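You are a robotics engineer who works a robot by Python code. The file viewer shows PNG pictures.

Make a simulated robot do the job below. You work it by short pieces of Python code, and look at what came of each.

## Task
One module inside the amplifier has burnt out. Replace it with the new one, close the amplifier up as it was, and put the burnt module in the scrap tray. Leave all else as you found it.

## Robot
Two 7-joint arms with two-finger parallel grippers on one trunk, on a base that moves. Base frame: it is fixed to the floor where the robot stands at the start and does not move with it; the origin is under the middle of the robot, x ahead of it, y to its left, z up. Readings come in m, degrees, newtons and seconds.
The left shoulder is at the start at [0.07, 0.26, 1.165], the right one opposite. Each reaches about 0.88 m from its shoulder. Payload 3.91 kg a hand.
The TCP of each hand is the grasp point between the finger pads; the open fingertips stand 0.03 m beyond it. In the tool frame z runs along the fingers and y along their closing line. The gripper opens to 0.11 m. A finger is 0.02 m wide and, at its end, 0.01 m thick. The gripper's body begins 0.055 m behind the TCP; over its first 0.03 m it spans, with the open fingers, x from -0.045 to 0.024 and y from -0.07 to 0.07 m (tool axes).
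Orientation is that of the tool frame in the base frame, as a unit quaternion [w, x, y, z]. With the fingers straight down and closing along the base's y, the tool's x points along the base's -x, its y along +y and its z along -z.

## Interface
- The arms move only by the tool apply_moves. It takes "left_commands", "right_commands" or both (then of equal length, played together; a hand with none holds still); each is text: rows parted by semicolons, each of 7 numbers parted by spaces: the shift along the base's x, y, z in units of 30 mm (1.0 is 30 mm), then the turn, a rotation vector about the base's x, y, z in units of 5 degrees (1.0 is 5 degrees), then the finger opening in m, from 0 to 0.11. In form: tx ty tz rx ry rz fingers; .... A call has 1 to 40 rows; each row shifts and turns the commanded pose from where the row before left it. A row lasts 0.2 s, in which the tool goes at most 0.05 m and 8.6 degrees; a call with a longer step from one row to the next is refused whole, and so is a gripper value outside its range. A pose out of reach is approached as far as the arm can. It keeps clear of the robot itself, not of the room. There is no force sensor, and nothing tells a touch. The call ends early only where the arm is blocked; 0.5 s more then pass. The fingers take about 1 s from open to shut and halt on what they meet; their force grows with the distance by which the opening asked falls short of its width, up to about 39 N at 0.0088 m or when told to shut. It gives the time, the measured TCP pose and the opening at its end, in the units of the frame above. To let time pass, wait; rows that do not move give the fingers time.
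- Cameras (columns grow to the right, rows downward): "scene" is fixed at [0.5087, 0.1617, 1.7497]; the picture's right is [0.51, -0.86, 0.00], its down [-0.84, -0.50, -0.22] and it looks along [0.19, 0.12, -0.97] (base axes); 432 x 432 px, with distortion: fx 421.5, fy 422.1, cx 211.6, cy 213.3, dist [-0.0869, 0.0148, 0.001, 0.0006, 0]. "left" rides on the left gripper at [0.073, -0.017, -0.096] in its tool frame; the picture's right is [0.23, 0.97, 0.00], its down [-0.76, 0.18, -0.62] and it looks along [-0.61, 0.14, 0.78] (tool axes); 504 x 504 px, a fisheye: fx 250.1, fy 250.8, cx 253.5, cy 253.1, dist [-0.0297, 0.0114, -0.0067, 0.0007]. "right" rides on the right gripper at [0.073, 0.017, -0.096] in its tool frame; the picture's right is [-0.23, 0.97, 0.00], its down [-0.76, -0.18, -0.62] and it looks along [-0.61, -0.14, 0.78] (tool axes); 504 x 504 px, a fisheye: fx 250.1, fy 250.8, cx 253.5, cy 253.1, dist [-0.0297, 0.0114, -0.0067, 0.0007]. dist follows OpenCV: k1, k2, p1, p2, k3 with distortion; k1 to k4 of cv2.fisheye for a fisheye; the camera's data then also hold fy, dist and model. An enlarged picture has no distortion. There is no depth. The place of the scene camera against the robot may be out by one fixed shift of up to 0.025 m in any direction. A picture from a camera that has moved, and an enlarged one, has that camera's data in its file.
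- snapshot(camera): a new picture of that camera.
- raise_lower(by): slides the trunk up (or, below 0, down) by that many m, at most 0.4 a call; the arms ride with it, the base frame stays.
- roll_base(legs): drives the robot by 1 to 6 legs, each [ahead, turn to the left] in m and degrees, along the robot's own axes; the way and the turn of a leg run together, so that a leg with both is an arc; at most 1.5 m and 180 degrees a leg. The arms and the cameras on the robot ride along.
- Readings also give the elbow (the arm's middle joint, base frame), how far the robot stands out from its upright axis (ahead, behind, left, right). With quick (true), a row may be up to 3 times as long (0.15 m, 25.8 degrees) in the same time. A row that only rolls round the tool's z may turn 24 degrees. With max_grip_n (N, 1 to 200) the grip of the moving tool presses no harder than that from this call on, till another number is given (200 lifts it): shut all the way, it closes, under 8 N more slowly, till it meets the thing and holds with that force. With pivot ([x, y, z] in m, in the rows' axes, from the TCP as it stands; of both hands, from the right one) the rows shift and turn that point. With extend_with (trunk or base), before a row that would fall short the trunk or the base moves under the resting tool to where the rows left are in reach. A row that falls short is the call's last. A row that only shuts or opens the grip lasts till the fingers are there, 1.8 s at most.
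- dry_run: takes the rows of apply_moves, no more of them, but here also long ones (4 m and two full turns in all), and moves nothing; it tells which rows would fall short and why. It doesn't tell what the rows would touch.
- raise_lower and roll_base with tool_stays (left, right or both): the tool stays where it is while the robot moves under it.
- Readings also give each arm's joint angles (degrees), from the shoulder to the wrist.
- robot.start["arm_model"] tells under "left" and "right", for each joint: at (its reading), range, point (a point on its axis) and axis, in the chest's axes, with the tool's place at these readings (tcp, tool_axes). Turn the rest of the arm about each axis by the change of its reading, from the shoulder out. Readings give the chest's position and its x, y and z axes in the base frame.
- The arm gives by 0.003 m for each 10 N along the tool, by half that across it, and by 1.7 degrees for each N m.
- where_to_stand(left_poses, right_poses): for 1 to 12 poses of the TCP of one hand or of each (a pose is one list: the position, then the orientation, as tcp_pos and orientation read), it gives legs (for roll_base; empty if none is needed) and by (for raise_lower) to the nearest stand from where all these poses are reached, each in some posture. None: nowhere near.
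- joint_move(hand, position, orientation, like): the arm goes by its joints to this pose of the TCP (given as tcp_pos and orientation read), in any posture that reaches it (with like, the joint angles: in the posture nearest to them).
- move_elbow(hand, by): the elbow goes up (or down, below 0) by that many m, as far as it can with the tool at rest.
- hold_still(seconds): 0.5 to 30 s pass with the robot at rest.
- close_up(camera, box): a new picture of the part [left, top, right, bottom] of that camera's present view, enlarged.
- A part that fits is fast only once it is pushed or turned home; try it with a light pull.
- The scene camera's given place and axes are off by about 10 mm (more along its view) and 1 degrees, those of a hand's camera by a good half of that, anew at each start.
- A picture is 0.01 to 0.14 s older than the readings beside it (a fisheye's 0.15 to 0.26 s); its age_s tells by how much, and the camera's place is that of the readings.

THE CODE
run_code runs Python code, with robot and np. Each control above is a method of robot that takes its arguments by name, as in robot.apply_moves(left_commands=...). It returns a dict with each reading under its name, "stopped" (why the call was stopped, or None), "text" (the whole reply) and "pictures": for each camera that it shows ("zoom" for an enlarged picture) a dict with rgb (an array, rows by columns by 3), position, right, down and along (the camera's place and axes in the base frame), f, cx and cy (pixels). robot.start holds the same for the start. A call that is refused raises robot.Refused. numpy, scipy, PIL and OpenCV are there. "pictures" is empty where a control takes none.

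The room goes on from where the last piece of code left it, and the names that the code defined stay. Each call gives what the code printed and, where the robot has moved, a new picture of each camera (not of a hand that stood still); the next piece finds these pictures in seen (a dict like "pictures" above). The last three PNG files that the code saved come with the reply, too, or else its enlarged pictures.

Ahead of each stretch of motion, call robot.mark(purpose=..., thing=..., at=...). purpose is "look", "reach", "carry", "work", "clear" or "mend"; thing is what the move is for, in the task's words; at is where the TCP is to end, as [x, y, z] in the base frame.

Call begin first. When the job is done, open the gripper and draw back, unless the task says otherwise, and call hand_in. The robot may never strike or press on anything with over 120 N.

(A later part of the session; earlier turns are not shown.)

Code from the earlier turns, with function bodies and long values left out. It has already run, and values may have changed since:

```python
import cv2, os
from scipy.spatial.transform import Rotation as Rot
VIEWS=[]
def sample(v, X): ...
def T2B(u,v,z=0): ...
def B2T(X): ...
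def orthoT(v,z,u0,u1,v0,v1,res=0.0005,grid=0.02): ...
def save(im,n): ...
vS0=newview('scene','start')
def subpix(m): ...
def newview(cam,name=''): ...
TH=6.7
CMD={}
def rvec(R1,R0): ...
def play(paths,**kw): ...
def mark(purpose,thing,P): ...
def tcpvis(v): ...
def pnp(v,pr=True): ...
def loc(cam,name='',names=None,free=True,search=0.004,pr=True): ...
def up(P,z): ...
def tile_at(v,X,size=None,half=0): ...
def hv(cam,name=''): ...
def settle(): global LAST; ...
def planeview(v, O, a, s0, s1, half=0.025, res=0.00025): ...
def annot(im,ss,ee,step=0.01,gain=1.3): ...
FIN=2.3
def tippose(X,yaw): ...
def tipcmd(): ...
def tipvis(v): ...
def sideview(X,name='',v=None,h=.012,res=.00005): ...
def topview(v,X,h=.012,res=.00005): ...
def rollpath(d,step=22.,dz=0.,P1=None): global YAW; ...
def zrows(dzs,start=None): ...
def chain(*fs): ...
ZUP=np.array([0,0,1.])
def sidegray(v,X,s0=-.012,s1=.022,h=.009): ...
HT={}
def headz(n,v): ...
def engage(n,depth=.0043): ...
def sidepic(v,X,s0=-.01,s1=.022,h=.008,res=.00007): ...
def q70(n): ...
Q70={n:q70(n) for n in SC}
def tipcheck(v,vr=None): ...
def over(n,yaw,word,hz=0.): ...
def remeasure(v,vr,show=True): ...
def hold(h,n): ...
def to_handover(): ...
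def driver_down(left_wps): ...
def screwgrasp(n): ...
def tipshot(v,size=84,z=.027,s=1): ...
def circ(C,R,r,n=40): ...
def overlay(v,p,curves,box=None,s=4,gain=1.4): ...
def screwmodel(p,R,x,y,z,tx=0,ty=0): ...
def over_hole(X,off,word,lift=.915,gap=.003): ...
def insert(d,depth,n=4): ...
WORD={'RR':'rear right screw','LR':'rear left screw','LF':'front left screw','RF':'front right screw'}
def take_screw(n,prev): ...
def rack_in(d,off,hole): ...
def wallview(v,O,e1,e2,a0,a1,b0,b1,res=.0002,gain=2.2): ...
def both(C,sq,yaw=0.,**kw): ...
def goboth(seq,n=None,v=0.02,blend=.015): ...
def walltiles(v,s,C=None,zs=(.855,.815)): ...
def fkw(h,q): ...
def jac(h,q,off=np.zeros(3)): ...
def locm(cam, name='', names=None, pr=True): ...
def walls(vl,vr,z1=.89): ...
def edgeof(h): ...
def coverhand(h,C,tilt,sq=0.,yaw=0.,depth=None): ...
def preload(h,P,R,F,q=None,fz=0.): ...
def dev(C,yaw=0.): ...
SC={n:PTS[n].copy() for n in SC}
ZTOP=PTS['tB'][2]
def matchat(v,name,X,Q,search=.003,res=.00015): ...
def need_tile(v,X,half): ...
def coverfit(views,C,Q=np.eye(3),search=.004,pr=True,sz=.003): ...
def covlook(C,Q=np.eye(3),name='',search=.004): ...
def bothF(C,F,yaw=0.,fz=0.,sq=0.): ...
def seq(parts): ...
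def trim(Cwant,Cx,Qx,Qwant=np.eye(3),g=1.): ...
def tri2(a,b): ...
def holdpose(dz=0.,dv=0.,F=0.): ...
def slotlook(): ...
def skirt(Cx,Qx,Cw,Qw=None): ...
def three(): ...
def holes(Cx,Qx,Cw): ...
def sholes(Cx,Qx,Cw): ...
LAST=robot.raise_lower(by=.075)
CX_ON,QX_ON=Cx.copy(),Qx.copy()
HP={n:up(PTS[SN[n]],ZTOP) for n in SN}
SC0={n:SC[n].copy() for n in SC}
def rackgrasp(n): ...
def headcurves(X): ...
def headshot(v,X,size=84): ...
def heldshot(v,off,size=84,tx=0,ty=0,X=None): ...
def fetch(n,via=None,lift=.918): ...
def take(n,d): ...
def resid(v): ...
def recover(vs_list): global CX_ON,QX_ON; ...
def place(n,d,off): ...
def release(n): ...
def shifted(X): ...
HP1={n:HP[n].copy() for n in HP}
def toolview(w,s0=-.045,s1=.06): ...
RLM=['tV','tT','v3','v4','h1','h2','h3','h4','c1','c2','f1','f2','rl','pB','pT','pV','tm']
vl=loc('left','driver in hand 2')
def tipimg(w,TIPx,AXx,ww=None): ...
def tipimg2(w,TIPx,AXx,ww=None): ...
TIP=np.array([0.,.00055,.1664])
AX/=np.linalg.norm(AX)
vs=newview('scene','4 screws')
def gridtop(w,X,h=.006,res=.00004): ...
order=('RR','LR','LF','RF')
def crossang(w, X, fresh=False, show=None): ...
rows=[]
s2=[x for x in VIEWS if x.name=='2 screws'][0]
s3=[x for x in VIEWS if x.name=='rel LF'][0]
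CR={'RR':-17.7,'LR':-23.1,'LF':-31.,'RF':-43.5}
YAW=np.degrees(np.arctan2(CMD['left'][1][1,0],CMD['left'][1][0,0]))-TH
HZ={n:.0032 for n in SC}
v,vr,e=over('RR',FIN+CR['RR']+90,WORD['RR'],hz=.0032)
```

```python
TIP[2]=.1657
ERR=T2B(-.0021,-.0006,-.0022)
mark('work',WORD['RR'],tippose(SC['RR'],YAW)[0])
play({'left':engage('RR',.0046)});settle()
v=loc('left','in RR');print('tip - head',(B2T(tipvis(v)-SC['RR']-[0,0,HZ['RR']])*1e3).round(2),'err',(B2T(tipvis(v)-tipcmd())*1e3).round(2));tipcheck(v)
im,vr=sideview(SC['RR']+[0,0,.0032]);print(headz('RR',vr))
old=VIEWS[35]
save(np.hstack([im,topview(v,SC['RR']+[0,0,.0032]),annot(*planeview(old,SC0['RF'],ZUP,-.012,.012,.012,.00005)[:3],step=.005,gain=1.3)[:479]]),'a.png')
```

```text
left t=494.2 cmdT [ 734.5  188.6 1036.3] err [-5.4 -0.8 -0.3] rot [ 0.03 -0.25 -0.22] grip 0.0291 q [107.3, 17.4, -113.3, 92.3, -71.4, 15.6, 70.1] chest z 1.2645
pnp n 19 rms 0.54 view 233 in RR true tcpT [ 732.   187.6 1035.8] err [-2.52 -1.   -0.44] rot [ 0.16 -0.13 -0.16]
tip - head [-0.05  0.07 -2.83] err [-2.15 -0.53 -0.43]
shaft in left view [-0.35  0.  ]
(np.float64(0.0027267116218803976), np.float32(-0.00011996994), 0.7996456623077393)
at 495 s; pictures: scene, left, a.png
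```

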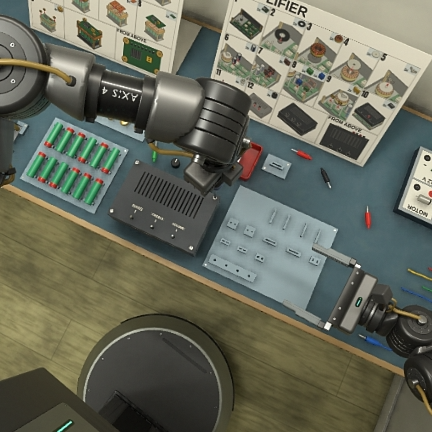

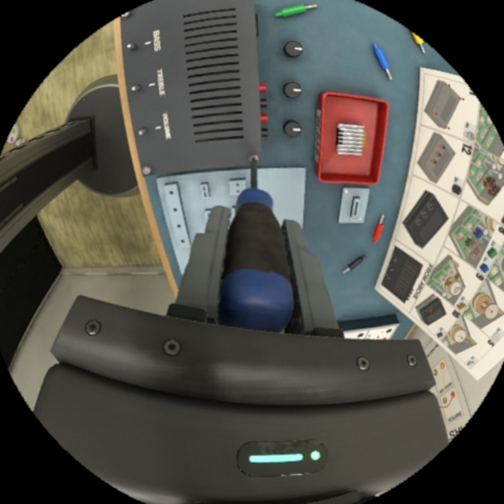

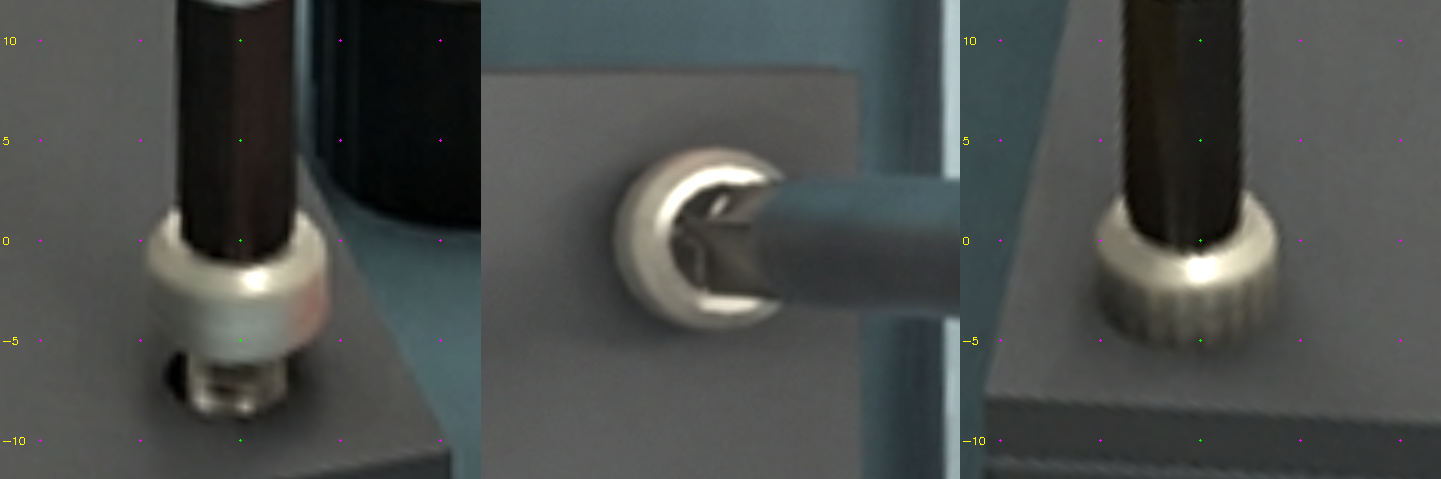

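```python
TURN={n:0. for n in SC}
def stroke(n,fw,back=True,depth=.0044):
    fs=([] if ENG else [lambda:engage(n,depth)])+[lambda:rollpath(-fw),lambda:zrows([.005,.0042])]+([lambda:rollpath(276)] if back else [])
    play({'left':chain(*fs)});TURN[n]+=fw-6
    vr=loc('right','side',names=RLM,pr=False);tile_at(vr,SC[n]+[0,0,.005]);z,e,sc=headz(n,vr);ex=max(0,.0032-TURN[n]/360*.0008)
    print(n,'turned %.0f'%TURN[n],'head %.2f expected %.2f side %.2f sc %.2f'%(z*1e3,ex*1e3,e*1e3,sc))
    HZ[n]=ex;return vr,z,ex
ENG=True
vr,z,ex=stroke('RR',YAW+149);ENG=False
settle();v=loc('left','RR back');print('tip - head',(B2T(tipvis(v)-SC['RR']-[0,0,HZ['RR']])*1e3).round(2),'err',(B2T(tipvis(v)-tipcmd())*1e3).round(2));tipcheck(v)
vs=newview('scene','RR1');a_,m_,im=crossang(vs,SC['RR']+[0,0,HZ['RR']+.0005],True);print(a_,m_,'expected',(CR['RR']-TURN['RR']+45)%90-45,'bit',(YAW-FIN+45)%90-45)
save(np.hstack([sidepic(vr,SC['RR'],s0=-.006,s1=.018,h=.007,res=.00005)[:479],topview(v,SC['RR']+[0,0,HZ['RR']])]),'a.png')
```

```text
left t=500.7 cmdT [ 734.5  188.6 1045.5] err [-3.2 -1.9 -3.1] rot [ 0.1  -0.06  0.14] grip 0.0291 q [108.2, 17.3, -113.5, 92.2, -71.5, 16.7, 122.6] chest z 1.2643
drop (235, 'v4') 12.3
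drop (235, 'v3') 16.1
RR turned 218 head 2.45 expected 2.72 side -0.12 sc 0.87
pnp n 25 rms 0.60 view 236 RR back true tcpT [ 732.6  187.4 1043.3] err [-1.93 -1.15 -2.2 ] rot [ 0.13 -0.04 -0.01]
tip - head [0.19 0.32 5.08] err [-1.82 -0.76 -2.2 ]
shaft in left view [-0.3   0.08]
36.78904779898087 31.849012480386612 expected 34.70000000000002 bit 34.69999999999999
at 501 s; pictures: scene, left, a.png
```

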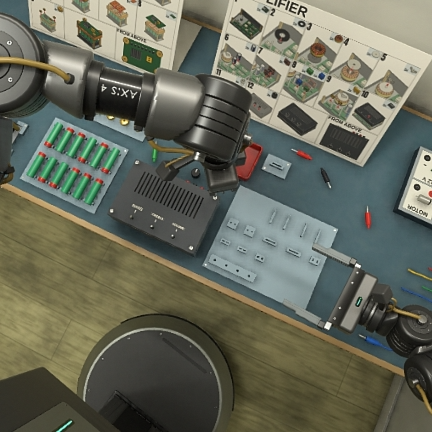

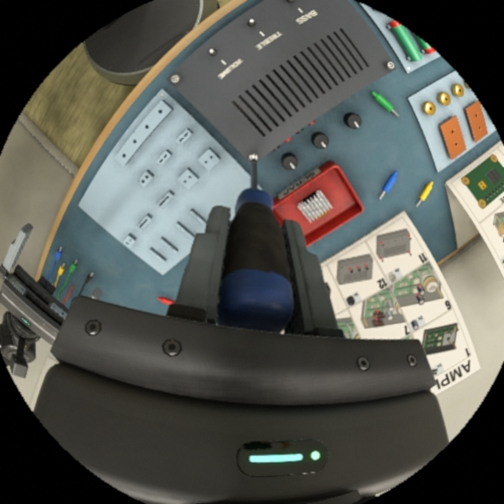

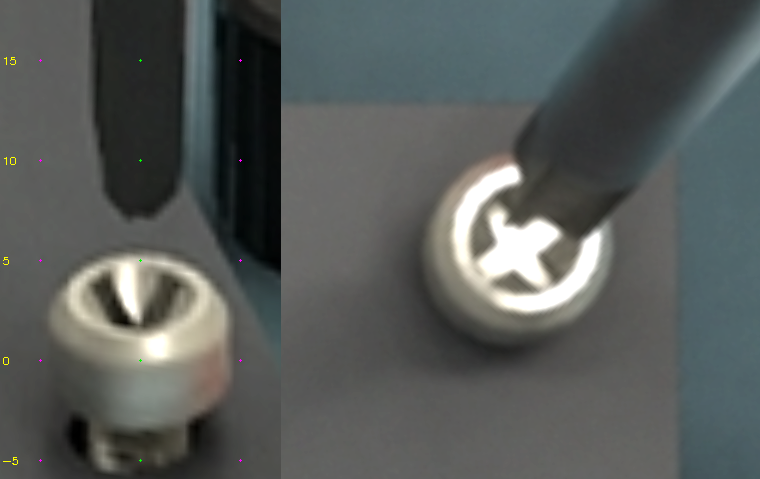

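```python
ims=[]
for i in range(3):
    vr,z,ex=stroke('RR',276);ims.append(sidepic(vr,SC['RR'],s0=-.008,s1=.012,h=.007,res=.00004))
    if abs(z-ex+.0002)>.0003 or LAST['stopped']: break
ims.append(sidepic(VIEWS[46],SC0['RR'],s0=-.008,s1=.012,h=.007,res=.00004))
print(headz('RR',VIEWS[46]))
save(np.hstack(ims),'a.png')
```

```text
left t=508.2 cmdT [ 734.6  188.1 1045.2] err [-3.2 -1.7 -2.7] rot [ 0.2  -0.11 -0.22] grip 0.0291 q [109.3, 16.8, -115.5, 92.4, -69.8, 17.5, 122.9] chest z 1.2639
drop (238, 'v4') 12.5
drop (238, 'v3') 16.6
RR turned 488 head 1.80 expected 2.12 side -0.09 sc 0.90
left t=515.4 cmdT [ 734.6  188.1 1044.6] err [-1.6 -2.  -3.5] rot [ 0.06  0.1  -0.22] grip 0.0291 q [108.2, 17.0, -114.1, 91.8, -70.9, 16.9, 122.3] chest z 1.2663
RR turned 758 head 1.45 expected 1.52 side -0.19 sc 0.93
left t=522.5 cmdT [ 734.6  188.1 1044. ] err [-1.7 -1.6 -3.6] rot [0.11 0.2  0.14] grip 0.0291 q [109.1, 16.8, -115.9, 92.3, -69.2, 17.6, 123.2] chest z 1.2646
RR turned 1028 head 0.76 expected 0.92 side -0.21 sc 0.95
(np.float64(0.0004705584704874609), np.float32(-0.00079805846), 0.98675936460495)
at 522 s; pictures: scene, a.png
```

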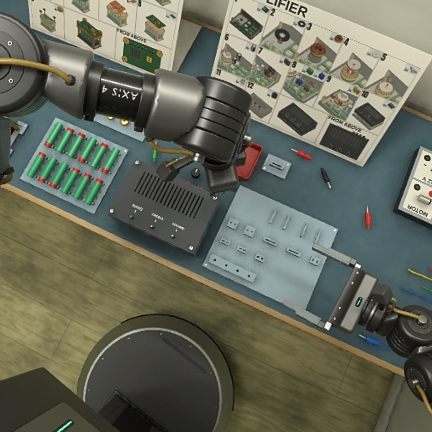

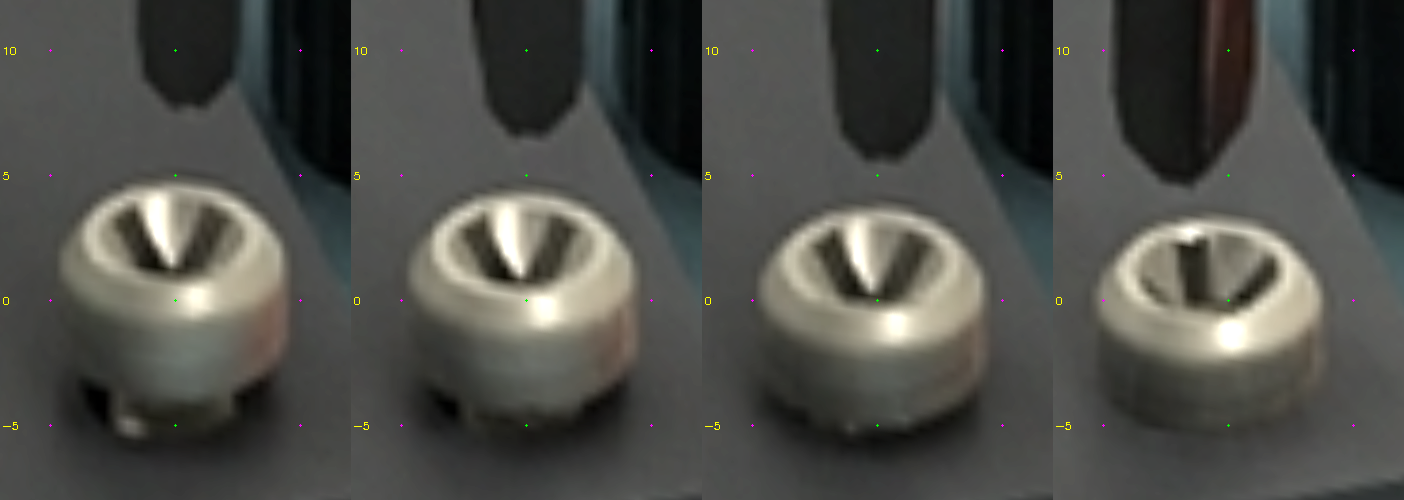

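```python
vr,z,ex=stroke('RR',276)
def relz(w,n,X):
    # head and the cover's right edge in the same picture
    g,ss,ee=sidegray(w,X,-.024,.012,.009);T,s=HT[n];m=cv2.matchTemplate(g,T,cv2.TM_CCOEFF_NORMED);r,c,sc=subpix(m);zh=ss[0]-r*.0001-s
    c0=int(round(c+T.shape[1]/2))
    return zh,g,ss,ee,c0
for w,X in ((VIEWS[46],SC0['RR']),(vr,SC['RR'])):
    print(w.id,[t['box'] for t in w.tiles][-2:])
tile_at(vr,SC['RR']-[0,0,.006])
save(np.hstack([sidepic(w,X,s0=-.018,s1=.008,h=.012,res=.00003) for w,X in ((VIEWS[46],SC0['RR']),(vr,SC['RR']))]),'a.png')
```

```text
left t=529.5 cmdT [ 734.6  188.1 1043.4] err [-0.5 -1.8 -3.9] rot [0.11 0.2  0.14] grip 0.0291 q [108.4, 17.1, -114.6, 92.2, -70.4, 16.9, 122.9] chest z 1.265
RR turned 1298 head 0.13 expected 0.32 side -0.25 sc 0.95
46 [[248, 212, 332, 296], [264, 103, 348, 187]]
241 [[293, 117, 377, 201], [265, 102, 349, 186]]
at 529 s; pictures: scene, a.png
```

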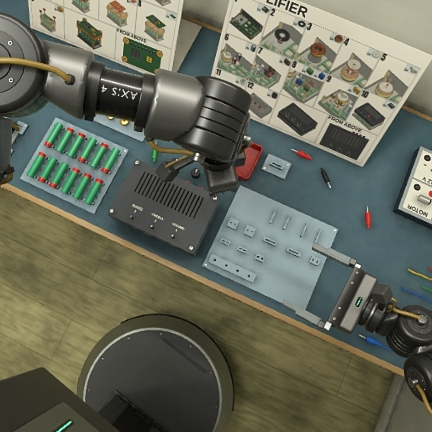

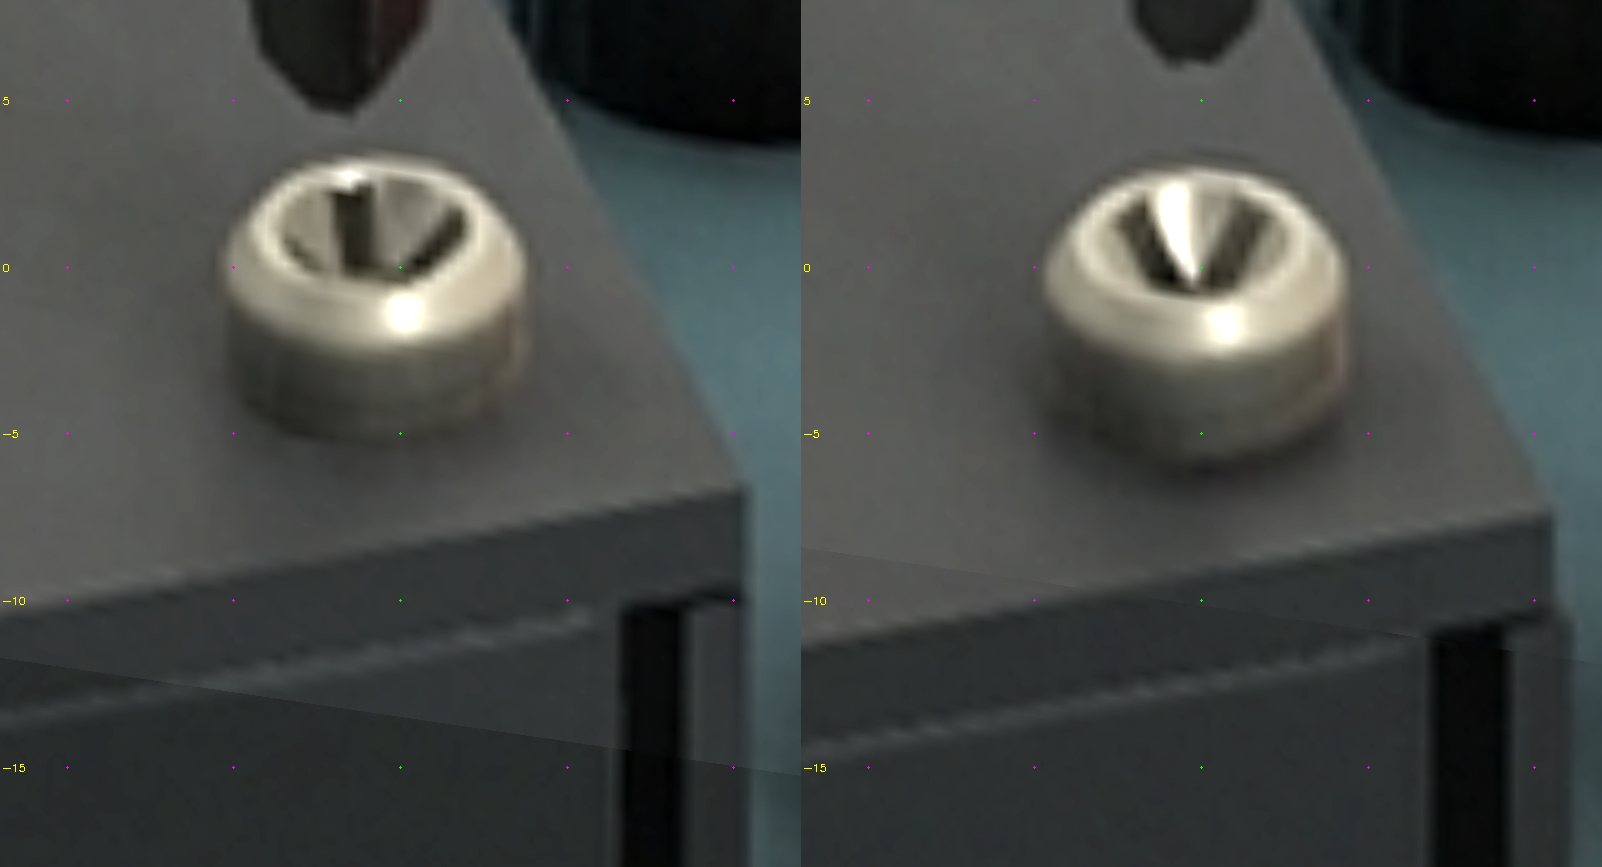

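```python
def handlegray(w):
    p,R=tcpvis(w);O=p+R@np.array([.0155,0,0]);tile_at(w,O+R[:,2]*.0,size=130)
    ys=np.arange(-.012,.012,.0001);zs=np.arange(-.02,.02,.0002);X=O+zs[:,None,None]*R[:,2]+ys[None,:,None]*R[:,1]
    im=sample(w,X);g=im.astype(np.float32).mean(2);return cv2.GaussianBlur(g,(0,0),2)-cv2.GaussianBlur(g,(0,0),14),im
def twist(w,ref):
    g,_=handlegray(w);T=ref[25:-25,50:-50];m=cv2.matchTemplate(g,T,cv2.TM_CCOEFF_NORMED);r,c,sc=subpix(m)
    return np.degrees((c-50)*.0001/.0155),(r-25)*.2,sc
def state(n,name=''):
    settle();w=loc('left',name,pr=False);ws=newview('scene',name);Cx,Qx=coverfit([ws,w],CX_ON,QX_ON,pr=False,sz=.0001)
    p,R=tcpvis(w);ye=np.degrees(rvec(R,CMD['left'][1]))[2];t=twist(w,HREF)
    cy=np.degrees(Rot.from_matrix(Qx@QX_ON.T).as_rotvec()[2])
    print(name,'turn %.0f hand yaw err %.2f q7 %.1f twist %.1f slip %.1f (%.2f) tip-head'%(TURN[n],ye,LAST['left_joint angles'][6],*t),(B2T(tipvis(w)-SC[n])*1e3).round(2),'chassis',(B2T(Cx-CX_ON)*1e3).round(2)[:2],'%.2f deg'%cy)
    return w,ye,t[0],cy
v=loc('left','RR before last');HREF,im0=handlegray(v)
HZ['RR']=.0003
play({'left':chain(lambda:engage('RR',.005),lambda:rollpath(-108))});TURN['RR']+=102
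w,ye,tw,cy=state('RR','a')
save(np.hstack([im0,handlegray(w)[1]]).repeat(2,0).repeat(2,1),'a.png')
```

```text
pnp n 25 rms 0.44 view 242 RR before last true tcpT [ 732.6  187.6 1041.4] err [-2.06 -0.53 -1.97] rot [ 0.17 -0.01 -1.87]
left t=531.6 cmdT [ 734.6  188.1 1033. ] err [-2.3 -0.8 -2.2] rot [0.23 0.02 0.18] grip 0.0291 q [113.2, 13.9, -126.2, 93.7, -58.7, 20.8, 18.9] chest z 1.2663
a turn 1400 hand yaw err 0.19 q7 18.9 twist -0.9 slip 0.1 (0.87) tip-head [ 0.09 -0.18 -2.73] chassis [ 0.01 -0.02] -0.02 deg
at 532 s; pictures: scene, left, a.png
```

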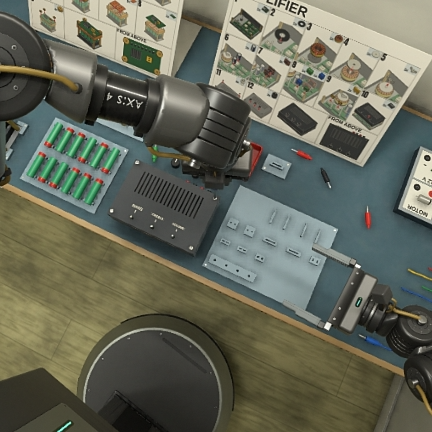

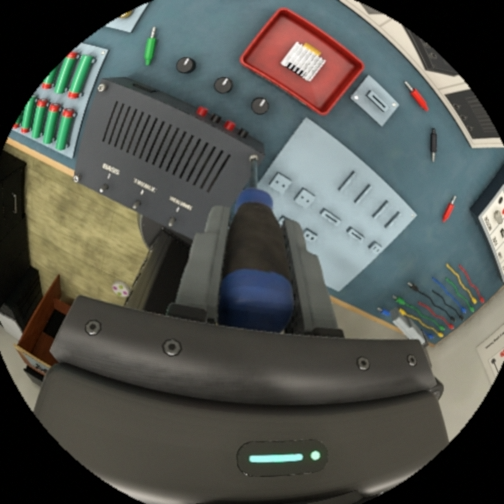

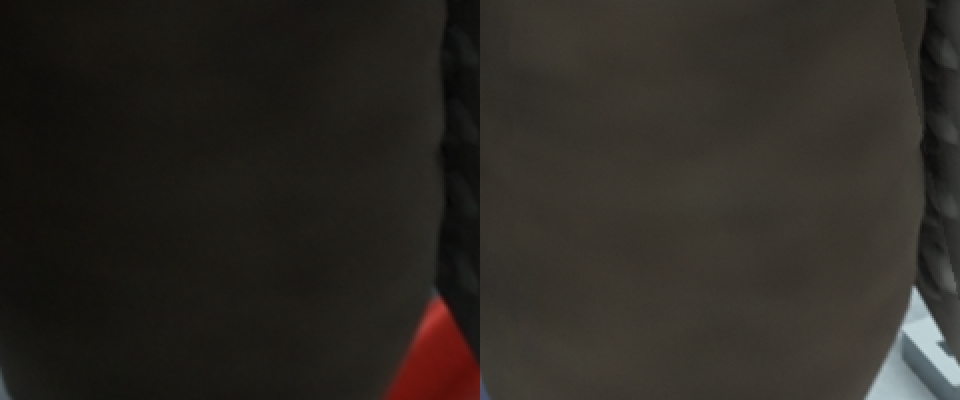

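```python
HREF=handlegray(w)[0];z0=(tipvis(w)-SC['RR'])[2]
for i in range(7):
    play({'left':rollpath(-20)});TURN['RR']+=20
    w,ye,tw,cy=state('RR','step')
    if ye>.6 or abs(tw)>2.5 or abs(cy)>.12 or (tipvis(w)-SC['RR'])[2]-z0>.0004: break
im,vr=sideview(SC['RR'])
save(np.hstack([im,topview(w,SC['RR'])]),'a.png')
```

```text
left t=533.0 cmdT [ 734.6  188.1 1033. ] err [-2.  -0.7 -2.2] rot [0.24 0.21 0.26] grip 0.0291 q [113.3, 14.0, -125.8, 93.6, -59.2, 21.0, -1.2] chest z 1.2638
step turn 1420 hand yaw err 0.34 q7 -1.2 twist 0.3 slip 0.0 (0.95) tip-head [-0.02 -0.28 -2.7 ] chassis [ 0.   -0.02] -0.02 deg
left t=534.5 cmdT [ 734.6  188.1 1033. ] err [-2.3 -0.3 -2.3] rot [ 0.11 -0.03  0.05] grip 0.0291 q [113.2, 14.4, -125.2, 93.8, -59.7, 20.5, -21.4] chest z 1.2641
step turn 1440 hand yaw err 0.14 q7 -21.5 twist 0.8 slip 0.1 (0.75) tip-head [-0.02 -0.44 -2.76] chassis [ 0.   -0.02] -0.02 deg
left t=535.9 cmdT [ 734.6  188.1 1033. ] err [-2.1 -0.6 -2.3] rot [ 0.36 -0.03  0.33] grip 0.0291 q [113.6, 13.8, -126.5, 93.8, -58.5, 21.0, -40.7] chest z 1.265
step turn 1460 hand yaw err 0.48 q7 -40.7 twist 0.8 slip 0.2 (0.89) tip-head [-0.14 -0.3  -2.73] chassis [-0.   -0.03] -0.03 deg
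left t=537.3 cmdT [ 734.6  188.1 1033. ] err [-2.2 -0.9 -2.3] rot [0.32 0.06 0.71] grip 0.0291 q [113.4, 13.9, -125.9, 93.6, -59.1, 20.9, -60.6] chest z 1.2631
step turn 1480 hand yaw err 0.49 q7 -60.9 twist 2.1 slip -0.0 (0.65) tip-head [-0.25 -0.26 -2.84] chassis [-0.   -0.03] -0.03 deg
left t=538.7 cmdT [ 734.6  188.1 1033. ] err [-1.9 -0.8 -1.4] rot [0.24 0.09 0.88] grip 0.0291 q [112.8, 14.1, -125.3, 93.4, -59.8, 20.6, -80.8] chest z 1.2651
step turn 1500 hand yaw err 0.87 q7 -80.9 twist 1.6 slip 0.0 (0.72) tip-head [-0.3  -0.27 -2.79] chassis [-0.   -0.03] -0.03 deg
at 539 s; pictures: scene, left, a.png
```

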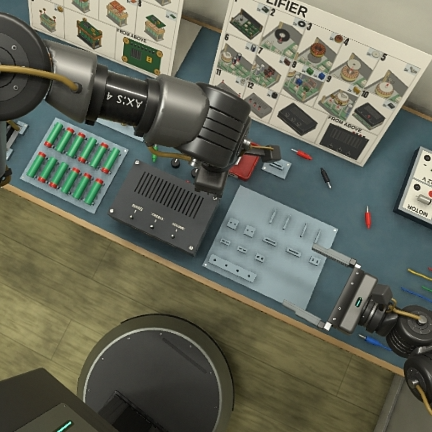

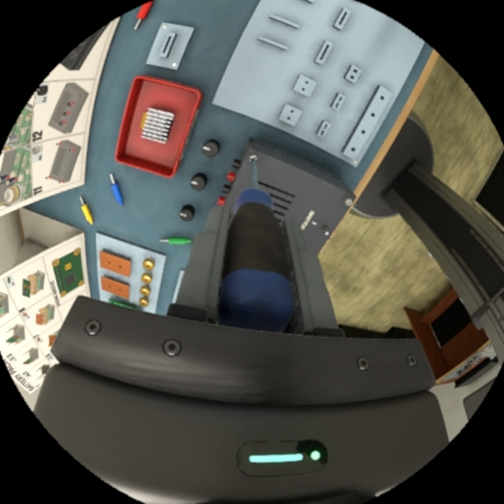

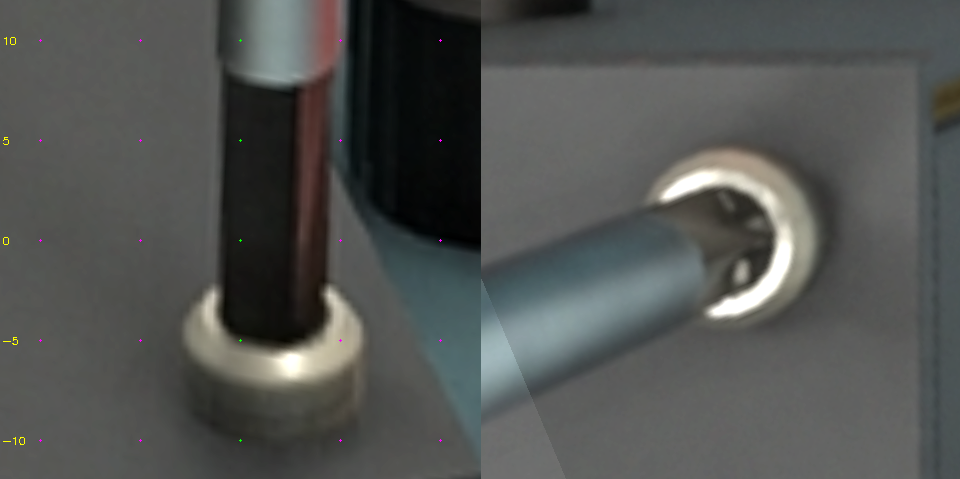

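```python
HREF=handlegray(w)[0]
for i in range(4):
    play({'left':rollpath(-10)});TURN['RR']+=10
    w,ye,tw,cy=state('RR','step')
    if ye>1.2 or abs(tw)>2.5 or abs(cy)>.12 or (tipvis(w)-SC['RR'])[2]-z0>.0004: break
def rloc(name=''):
    v=hv('right',name);usecmd_right=None
    return loc('right',name,names=RLM,search=.007,pr=True)
vr=rloc('side');im,vr=sideview(SC['RR'],v=vr);print(headz('RR',vr))
save(np.hstack([im,topview(w,SC['RR'],h=.006,res=.000025)]),'a.png')
```

```text
left t=540.0 cmdT [ 734.6  188.1 1033. ] err [-1.7 -1.1 -1.4] rot [0.33 0.14 1.27] grip 0.0291 q [113.5, 13.8, -126.5, 93.5, -58.5, 21.1, -90.0] chest z 1.265
step turn 1510 hand yaw err 1.16 q7 -90.2 twist -2.1 slip 0.9 (0.84) tip-head [-0.43 -0.26 -2.77] chassis [-0.   -0.03] -0.05 deg
left t=541.2 cmdT [ 734.6  188.1 1033. ] err [-1.8 -1.3 -1.4] rot [0.35 0.11 1.22] grip 0.0291 q [114.1, 13.3, -127.7, 93.8, -57.2, 21.5, -99.5] chest z 1.265
step turn 1520 hand yaw err 1.10 q7 -99.7 twist -0.9 slip 0.4 (0.93) tip-head [-0.49 -0.17 -2.8 ] chassis [-0.   -0.03] -0.05 deg
left t=542.4 cmdT [ 734.6  188.1 1033. ] err [-1.6 -0.8 -1.4] rot [0.14 0.22 1.48] grip 0.0291 q [113.2, 14.1, -125.8, 93.6, -59.1, 20.8, -110.1] chest z 1.2648
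step turn 1530 hand yaw err 1.35 q7 -110.3 twist -0.7 slip 0.3 (0.63) tip-head [-0.55 -0.29 -2.67] chassis [ 0.   -0.03] -0.05 deg
drop (263, 'v4') 28.5
pnp n 16 rms 0.67 view 263 side true tcpT [640.2 -54.9 972.4] err [0.21 0.13 2.4 ] rot [0.31 0.13 0.04]
(np.float64(-0.0005557701826096918), np.float32(-3.7711714e-05), 0.9151121377944946)
at 543 s; pictures: scene, left, a.png
```

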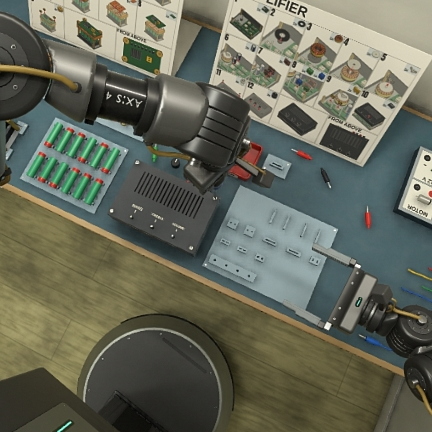

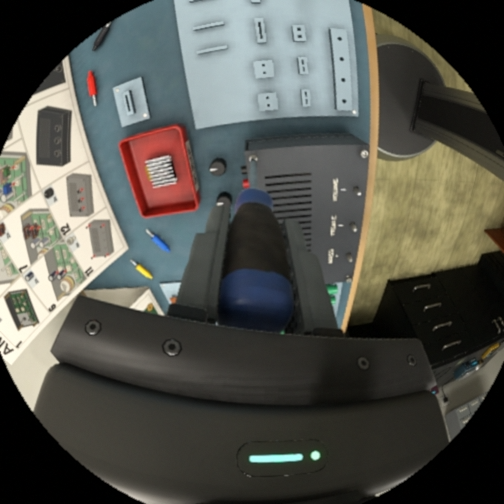

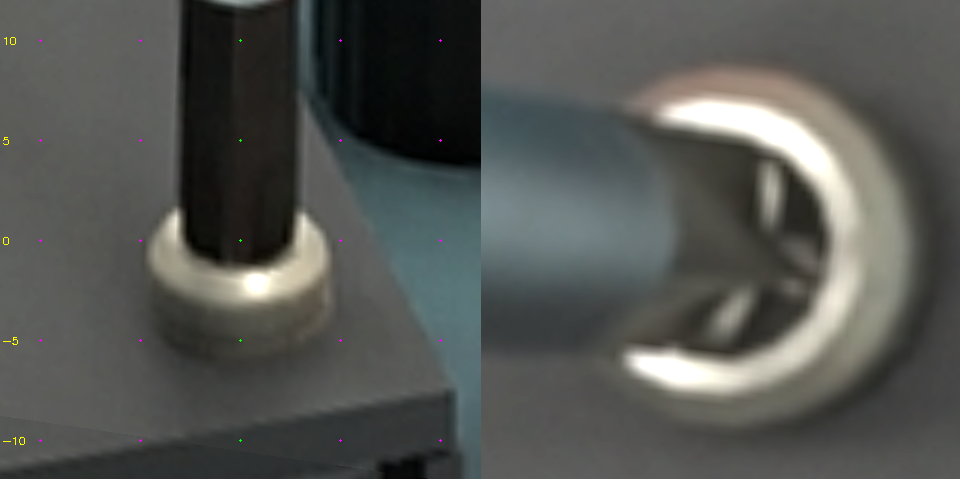

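```python
_sideview_old=sideview
def sideview(X,name='',v=None,h=.012,res=.00005):
    v=v or loc('right',name,names=RLM,pr=False,search=.007);return _sideview_old(X,name,v,h,res)
def startyaw(n):
    ys=[FIN+CR[n]+90*k for k in range(-1,3)];return max(y for y in ys if y+Q70[n]<=160)
print({n:startyaw(n) for n in CR})
def leave():
    play({'left':chain(lambda:rollpath(4),lambda:zrows([.004]))})
mark('clear',WORD['RR'],CMD['left'][0]+[0,0,.02]);leave()
ERR=T2B(-.0016,-.0008,-.0022)
v,vr,e=over('LR',startyaw('LR'),WORD['LR'],hz=.0032)
vs=newview('scene','RR done');a_,m_,im=crossang(vs,SC['RR']+[0,0,.0005],True);print('RR cross',a_,m_,'expected',(CR['RR']-TURN['RR']+2+45)%90-45)
tile_at(vr,SC['RR']);print(headz('RR',vr),headz('LR',vr))
save(np.hstack([sidepic(w_,X,s0=-.018,s1=.008,h=.012,res=.00003) for w_,X in ((VIEWS[46],SC0['RR']),(vr,SC['RR']))]),'b.png')
```

```text
{'RR': 74.6, 'LR': 159.2, 'LF': 151.3, 'RF': 48.8}
left t=543.8 cmdT [ 734.6  188.1 1037. ] err [-1.6 -1.4 -4.2] rot [ 0.1   0.06 -0.25] grip 0.0291 q [113.2, 14.2, -125.3, 93.8, -59.7, 20.6, -107.6] chest z 1.2662
left t=551.3 cmdT [ 733.   379.9 1045.4] err [-2.7  0.2 -4.7] rot [-0.11  0.03  0.21] grip 0.0291 q [112.7, 43.3, -119.0, 104.2, -73.4, 12.7, 139.5] chest z 1.2667
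pnp n 24 rms 0.45 view 264 over LR true tcpT [ 730.5  378.9 1042.5] err [-2.48 -0.97 -2.83] rot [0.05 0.03 0.14]
tip - screw [-0.9656 -0.0394  7.0749] err [-2.5656 -0.8394 -2.8251]
shaft in left view [0.3  0.27]
drop (265, 'v4') 28.9
RR cross -15.753920670805547 34.64578418701681 expected -15.299999999999955
(np.float64(-0.00037629500925554296), np.float32(0.00017898864), 0.9808112382888794) (np.float64(0.0033080218404530105), np.float32(0.00019838828), 0.9885672926902771)
at 552 s; pictures: scene, left, a.png, b.png
```

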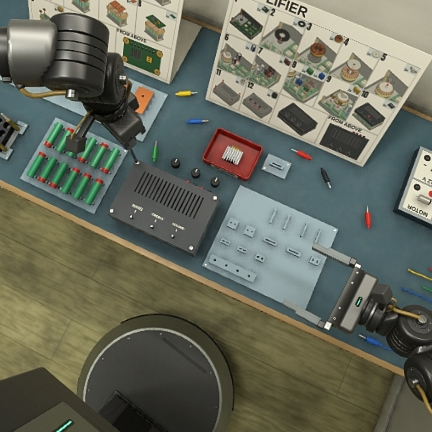

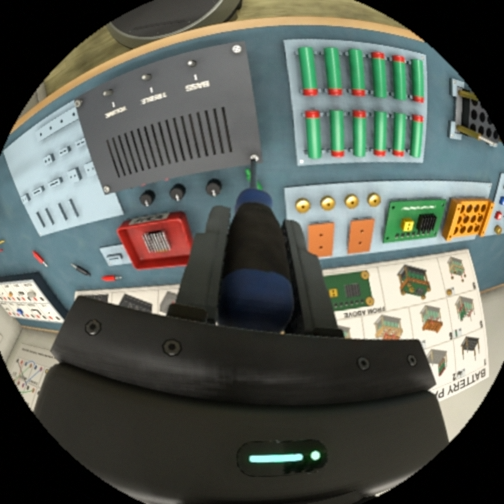

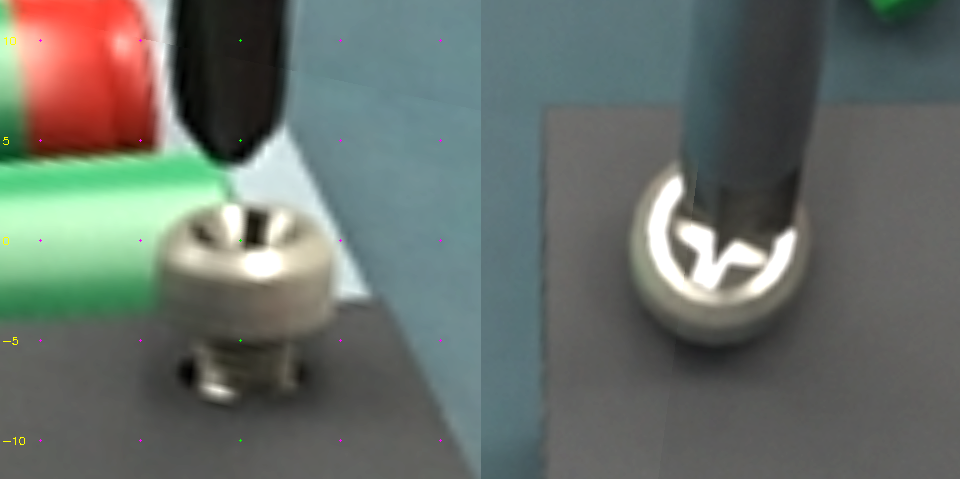

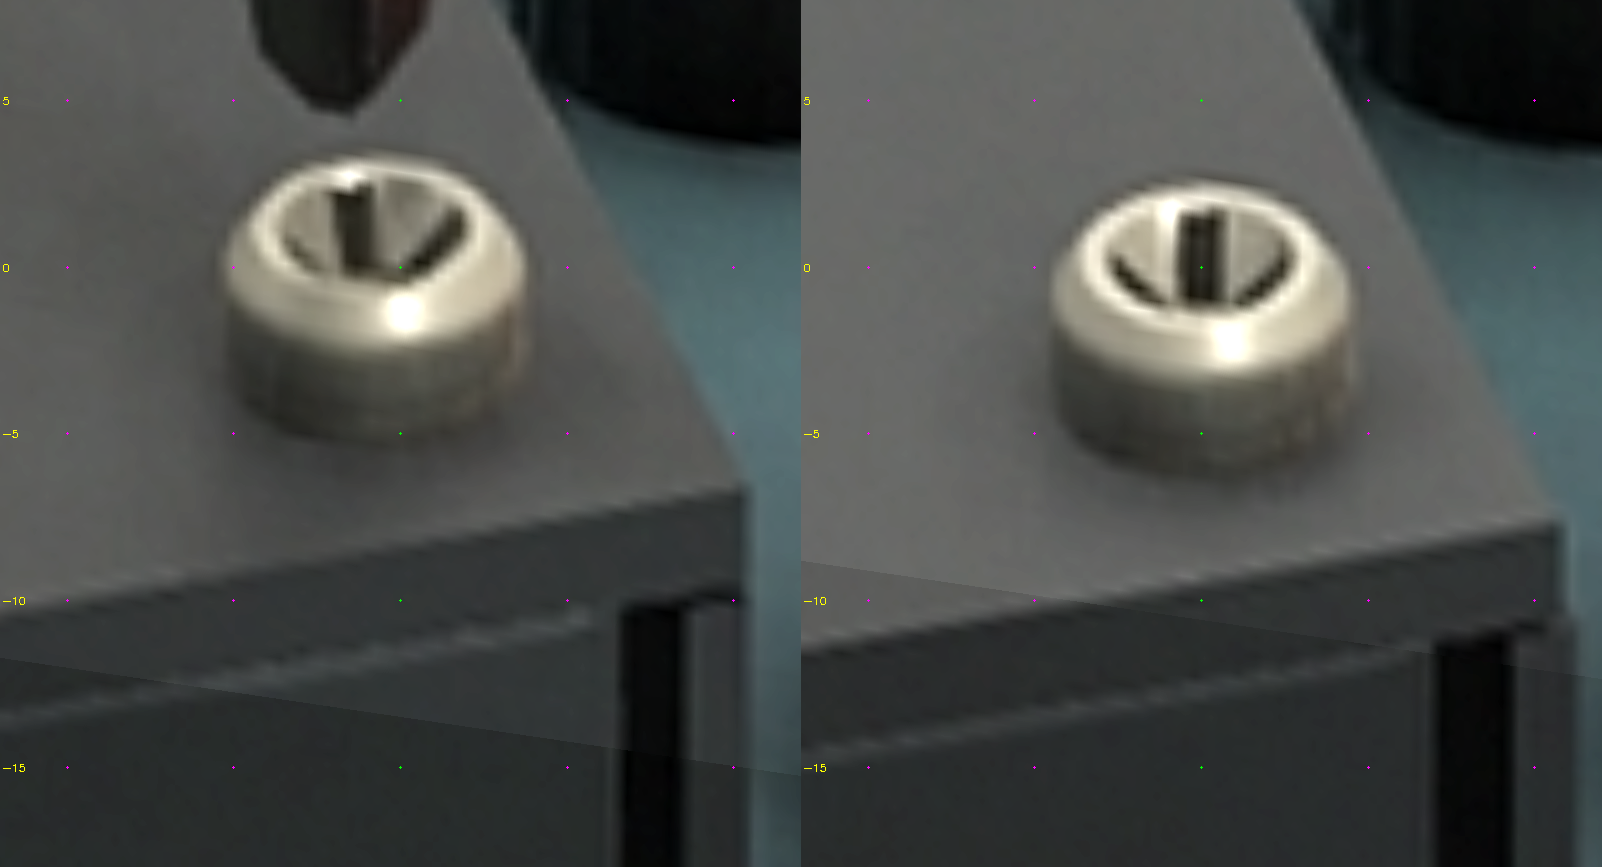

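```python
def stroke(n,fw,back=True,depth=.0044):
    fs=[lambda:engage(n,depth),lambda:rollpath(-fw),lambda:zrows([.005,.0042])]+([lambda:rollpath(276)] if back else [])
    play({'left':chain(*fs)});TURN[n]+=fw-6
    vr=loc('right','side',names=RLM,pr=False,search=.007);tile_at(vr,SC[n]+[0,0,.005]);z,e,sc=headz(n,vr);ex=max(0,.0032-TURN[n]/360*.0008)
    print(n,'turned %.0f'%TURN[n],'head %.2f expected %.2f side %.2f sc %.2f'%(z*1e3,ex*1e3,e*1e3,sc))
    HZ[n]=ex;return vr,z,ex
def drive(n,z00,total=1520):
    mark('work',WORD[n],tippose(SC[n],YAW)[0]);lo=-150-Q70[n];ims=[]
    while total-TURN[n]+6>YAW-lo:
        vr,z,ex=stroke(n,YAW-lo);ims.append(sidepic(vr,SC[n],s0=-.008,s1=.012,h=.006,res=.00005))
        if abs(z-ex-z00)>.0004 or LAST['stopped']:
            save(np.hstack(ims),'a.png');print('STOP');return None
    rest=total-TURN[n]+6;slow=min(70,rest-8)
    play({'left':chain(lambda:engage(n,.005),lambda:rollpath(-(rest-slow)),lambda:rollpath(-slow,step=10))});TURN[n]=total
    global HREF
    w,ye,tw,cy=state(n,'tight')
    vr=loc('right','side',names=RLM,pr=False,search=.007);tile_at(vr,SC[n]);ims.append(sidepic(vr,SC[n],s0=-.008,s1=.012,h=.006,res=.00005))
    save(np.hstack(ims),'a.png');return w,ye,cy
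ERR=T2B(-.0023,-.0008,-.0026)
res=drive('LR',.0001)
```

```text
left t=559.0 cmdT [ 733.7  379.9 1046.1] err [-0.6 -0.2 -4.7] rot [ 0.11 -0.04  0.17] grip 0.0291 q [113.6, 42.7, -120.7, 103.9, -72.3, 13.2, 125.1] chest z 1.2647
drop (267, 'v3') 28.1
drop (267, 'v4') 28.6
LR turned 285 head 2.69 expected 2.57 side 0.22 sc 0.99
left t=566.1 cmdT [ 733.6  379.9 1045.4] err [-3.1 -1.3 -2.1] rot [-0.11  0.04  0.17] grip 0.0291 q [113.9, 42.7, -120.7, 104.1, -72.2, 13.5, 125.2] chest z 1.2654
drop (268, 'v3') 27.7
drop (268, 'v4') 28.3
LR turned 555 head 2.07 expected 1.97 side 0.23 sc 0.99
left t=573.2 cmdT [ 733.6  379.9 1044.8] err [-2.1 -1.1 -3.4] rot [0.26 0.02 0.06] grip 0.0291 q [113.6, 42.7, -120.6, 104.2, -72.4, 13.1, 125.2] chest z 1.2656
LR turned 825 head 1.42 expected 1.37 side 0.18 sc 0.99
left t=580.3 cmdT [ 733.6  379.9 1044.2] err [-1.2 -1.4 -4.7] rot [0.15 0.07 0.06] grip 0.0291 q [113.7, 42.7, -120.9, 104.1, -72.1, 13.2, 125.0] chest z 1.2639
LR turned 1095 head 0.81 expected 0.77 side 0.18 sc 0.99
left t=587.5 cmdT [ 733.6  379.9 1043.6] err [-1.9 -1.3 -2.9] rot [0.04 0.11 0.06] grip 0.0291 q [113.4, 42.7, -120.7, 103.9, -72.1, 13.2, 124.9] chest z 1.2651
drop (271, 'v3') 27.8
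drop (271, 'v4') 28.4
LR turned 1365 head 0.25 expected 0.17 side 0.20 sc 1.00
left t=591.3 cmdT [ 733.6  379.9 1033.2] err [-1.3 -1.8 -1.3] rot [ 0.34 -0.07  1.72] grip 0.0291 q [116.4, 40.8, -127.8, 104.6, -66.3, 14.1, -33.5] chest z 1.2637
tight turn 1520 hand yaw err 1.58 q7 -33.7 twist 0.1 slip 0.2 (0.67) tip-head [ 0.41 -0.59 -2.72] chassis [ 0.01 -0.02] -0.05 deg
drop (274, 'v4') 28.5
at 592 s; pictures: scene, left, a.png
```

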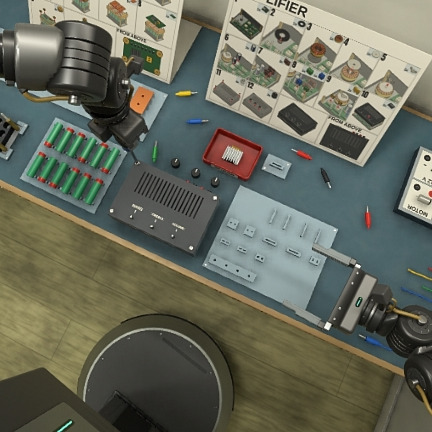

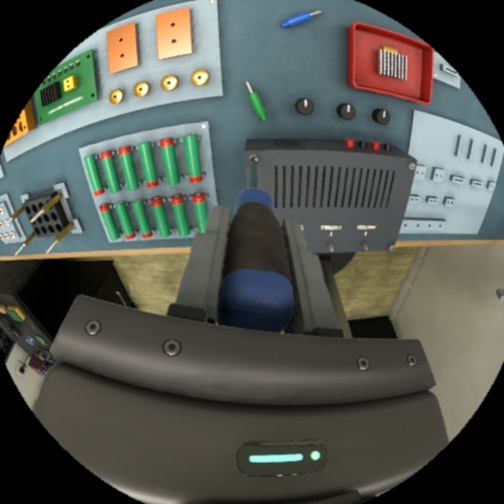

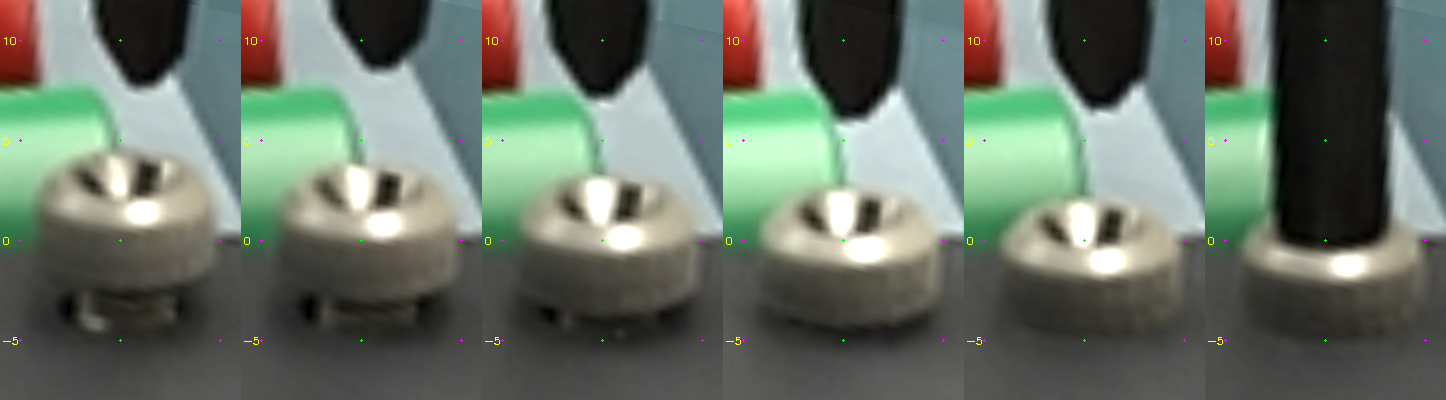

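```python
mark('clear',WORD['LR'],CMD['left'][0]+[0,0,.02]);leave()
ERR=T2B(-.0018,-.0010,-.0028)
v,vr,e=over('LF',startyaw('LF'),WORD['LF'],hz=.0032)
vs=newview('scene','LR done');a_,m_,im=crossang(vs,SC['LR']+[0,0,.0005],True);print('LR cross',a_,m_,'expected',(CR['LR']-TURN['LR']+2+45)%90-45)
tile_at(vr,SC['LR']);print(headz('LR',vr),headz('LF',vr))
```

```text
left t=592.8 cmdT [ 733.6  379.9 1037.2] err [-3.1 -1.2 -3.7] rot [ 0.21 -0.15 -0.09] grip 0.0291 q [116.5, 41.1, -127.3, 105.0, -66.6, 13.9, -31.0] chest z 1.2628
left t=597.8 cmdT [ 611.4  379.1 1046. ] err [-1.3 -0.9 -3.5] rot [ 0.22 -0.07  0.1 ] grip 0.0291 q [118.6, 48.5, -121.0, 133.8, -71.1, 7.4, 154.3] chest z 1.2637
pnp n 14 rms 0.72 view 275 over LF true tcpT [ 610.2  378.7 1043.7] err [-1.16 -0.4  -2.32] rot [0.24 0.06 0.17]
tip - screw [0.474  1.291  8.1802] err [-1.326   0.291  -2.3198]
shaft in left view [0.37 0.6 ]
drop (276, 'v4') 28.5
LR cross -10.610146185394374 34.437210132286445 expected -11.099999999999909
(np.float64(7.110406160340879e-05), np.float32(0.00021621627), 0.992710292339325) (np.float64(0.0033072004139421997), np.float32(0.00025465467), 0.9886637330055237)
at 598 s; pictures: scene, left, a.png
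```

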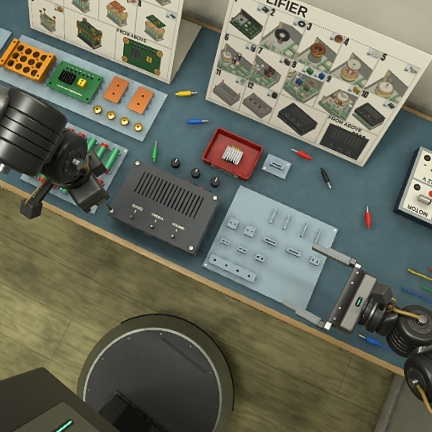

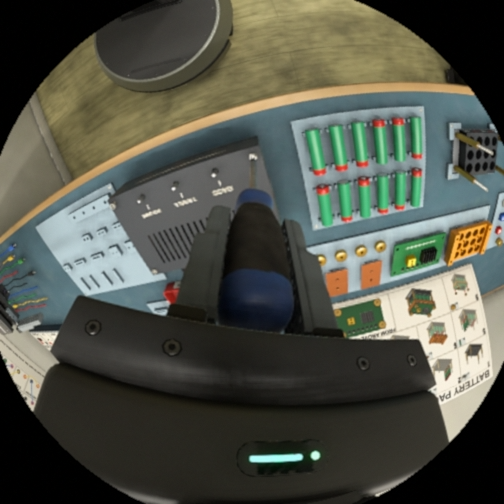

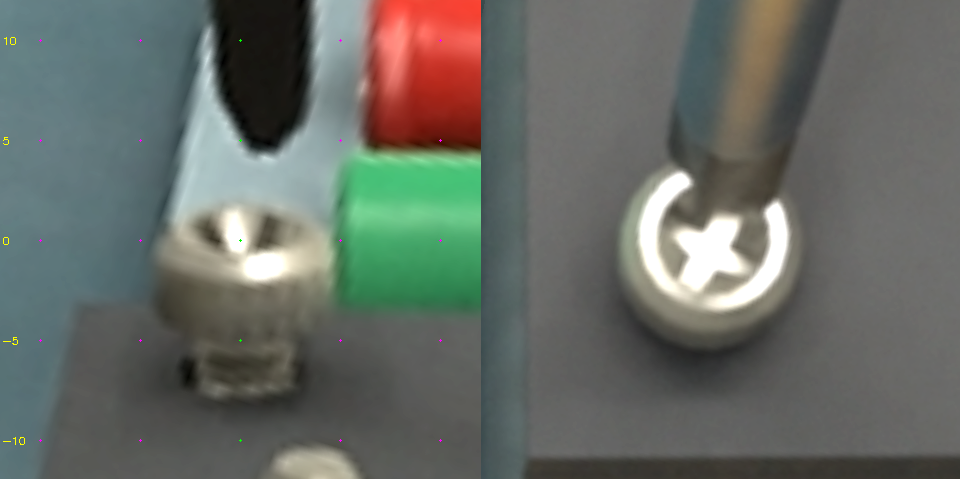

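```python
TIP=np.array([-.0004,.0002,.1657])
ERR=T2B(-.0014,.0001,-.0023)
res=drive('LF',.0001)
```

```text
left t=605.6 cmdT [ 610.8  378.5 1045.8] err [-2.8 -0.1 -4.2] rot [ 0.35 -0.08  0.53] grip 0.0291 q [119.4, 48.1, -122.1, 134.1, -70.3, 7.4, 127.3] chest z 1.2633
LF turned 298 head 2.63 expected 2.54 side 0.18 sc 0.99
left t=612.7 cmdT [ 610.9  378.7 1045.1] err [-1.7 -0.9 -2. ] rot [0.   0.   0.27] grip 0.0291 q [119.3, 48.3, -122.1, 134.2, -70.1, 7.2, 127.0] chest z 1.2656
drop (279, 'v3') 27.8
drop (279, 'v4') 28.3
LF turned 568 head 2.04 expected 1.94 side 0.21 sc 0.99
left t=620.0 cmdT [ 610.9  378.7 1044.5] err [-2.  -0.8 -3.8] rot [0.06 0.1  0.06] grip 0.0291 q [119.2, 48.1, -122.2, 134.0, -70.0, 7.2, 126.9] chest z 1.2645
drop (280, 'v4') 28.5
LF turned 838 head 1.44 expected 1.34 side 0.20 sc 0.99
left t=627.0 cmdT [ 610.9  378.7 1043.9] err [-1.8 -0.7 -3.1] rot [0.   0.   0.17] grip 0.0291 q [119.2, 48.1, -122.5, 133.9, -69.7, 7.0, 126.8] chest z 1.2659
LF turned 1108 head 0.78 expected 0.74 side 0.17 sc 1.00
left t=634.1 cmdT [ 610.9  378.7 1043.3] err [-2.1 -0.4 -2.2] rot [ 0.06  0.1  -0.09] grip 0.0291 q [119.5, 48.0, -122.7, 133.9, -69.7, 7.3, 126.6] chest z 1.265
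LF turned 1378 head 0.21 expected 0.14 side 0.16 sc 1.00
left t=637.8 cmdT [ 610.9  378.7 1032.9] err [-2.4 -0.  -2. ] rot [ 0.13 -0.39  1.32] grip 0.0291 q [117.0, 48.3, -121.3, 134.1, -70.6, 5.3, -20.0] chest z 1.2653
tight turn 1520 hand yaw err 1.29 q7 -20.2 twist -0.4 slip 0.2 (0.78) tip-head [-0.24  0.14 -2.73] chassis [ 0.   -0.04] -0.03 deg
drop (285, 'v3') 27.9
drop (285, 'v4') 28.5
at 638 s; pictures: scene, left, a.png
```

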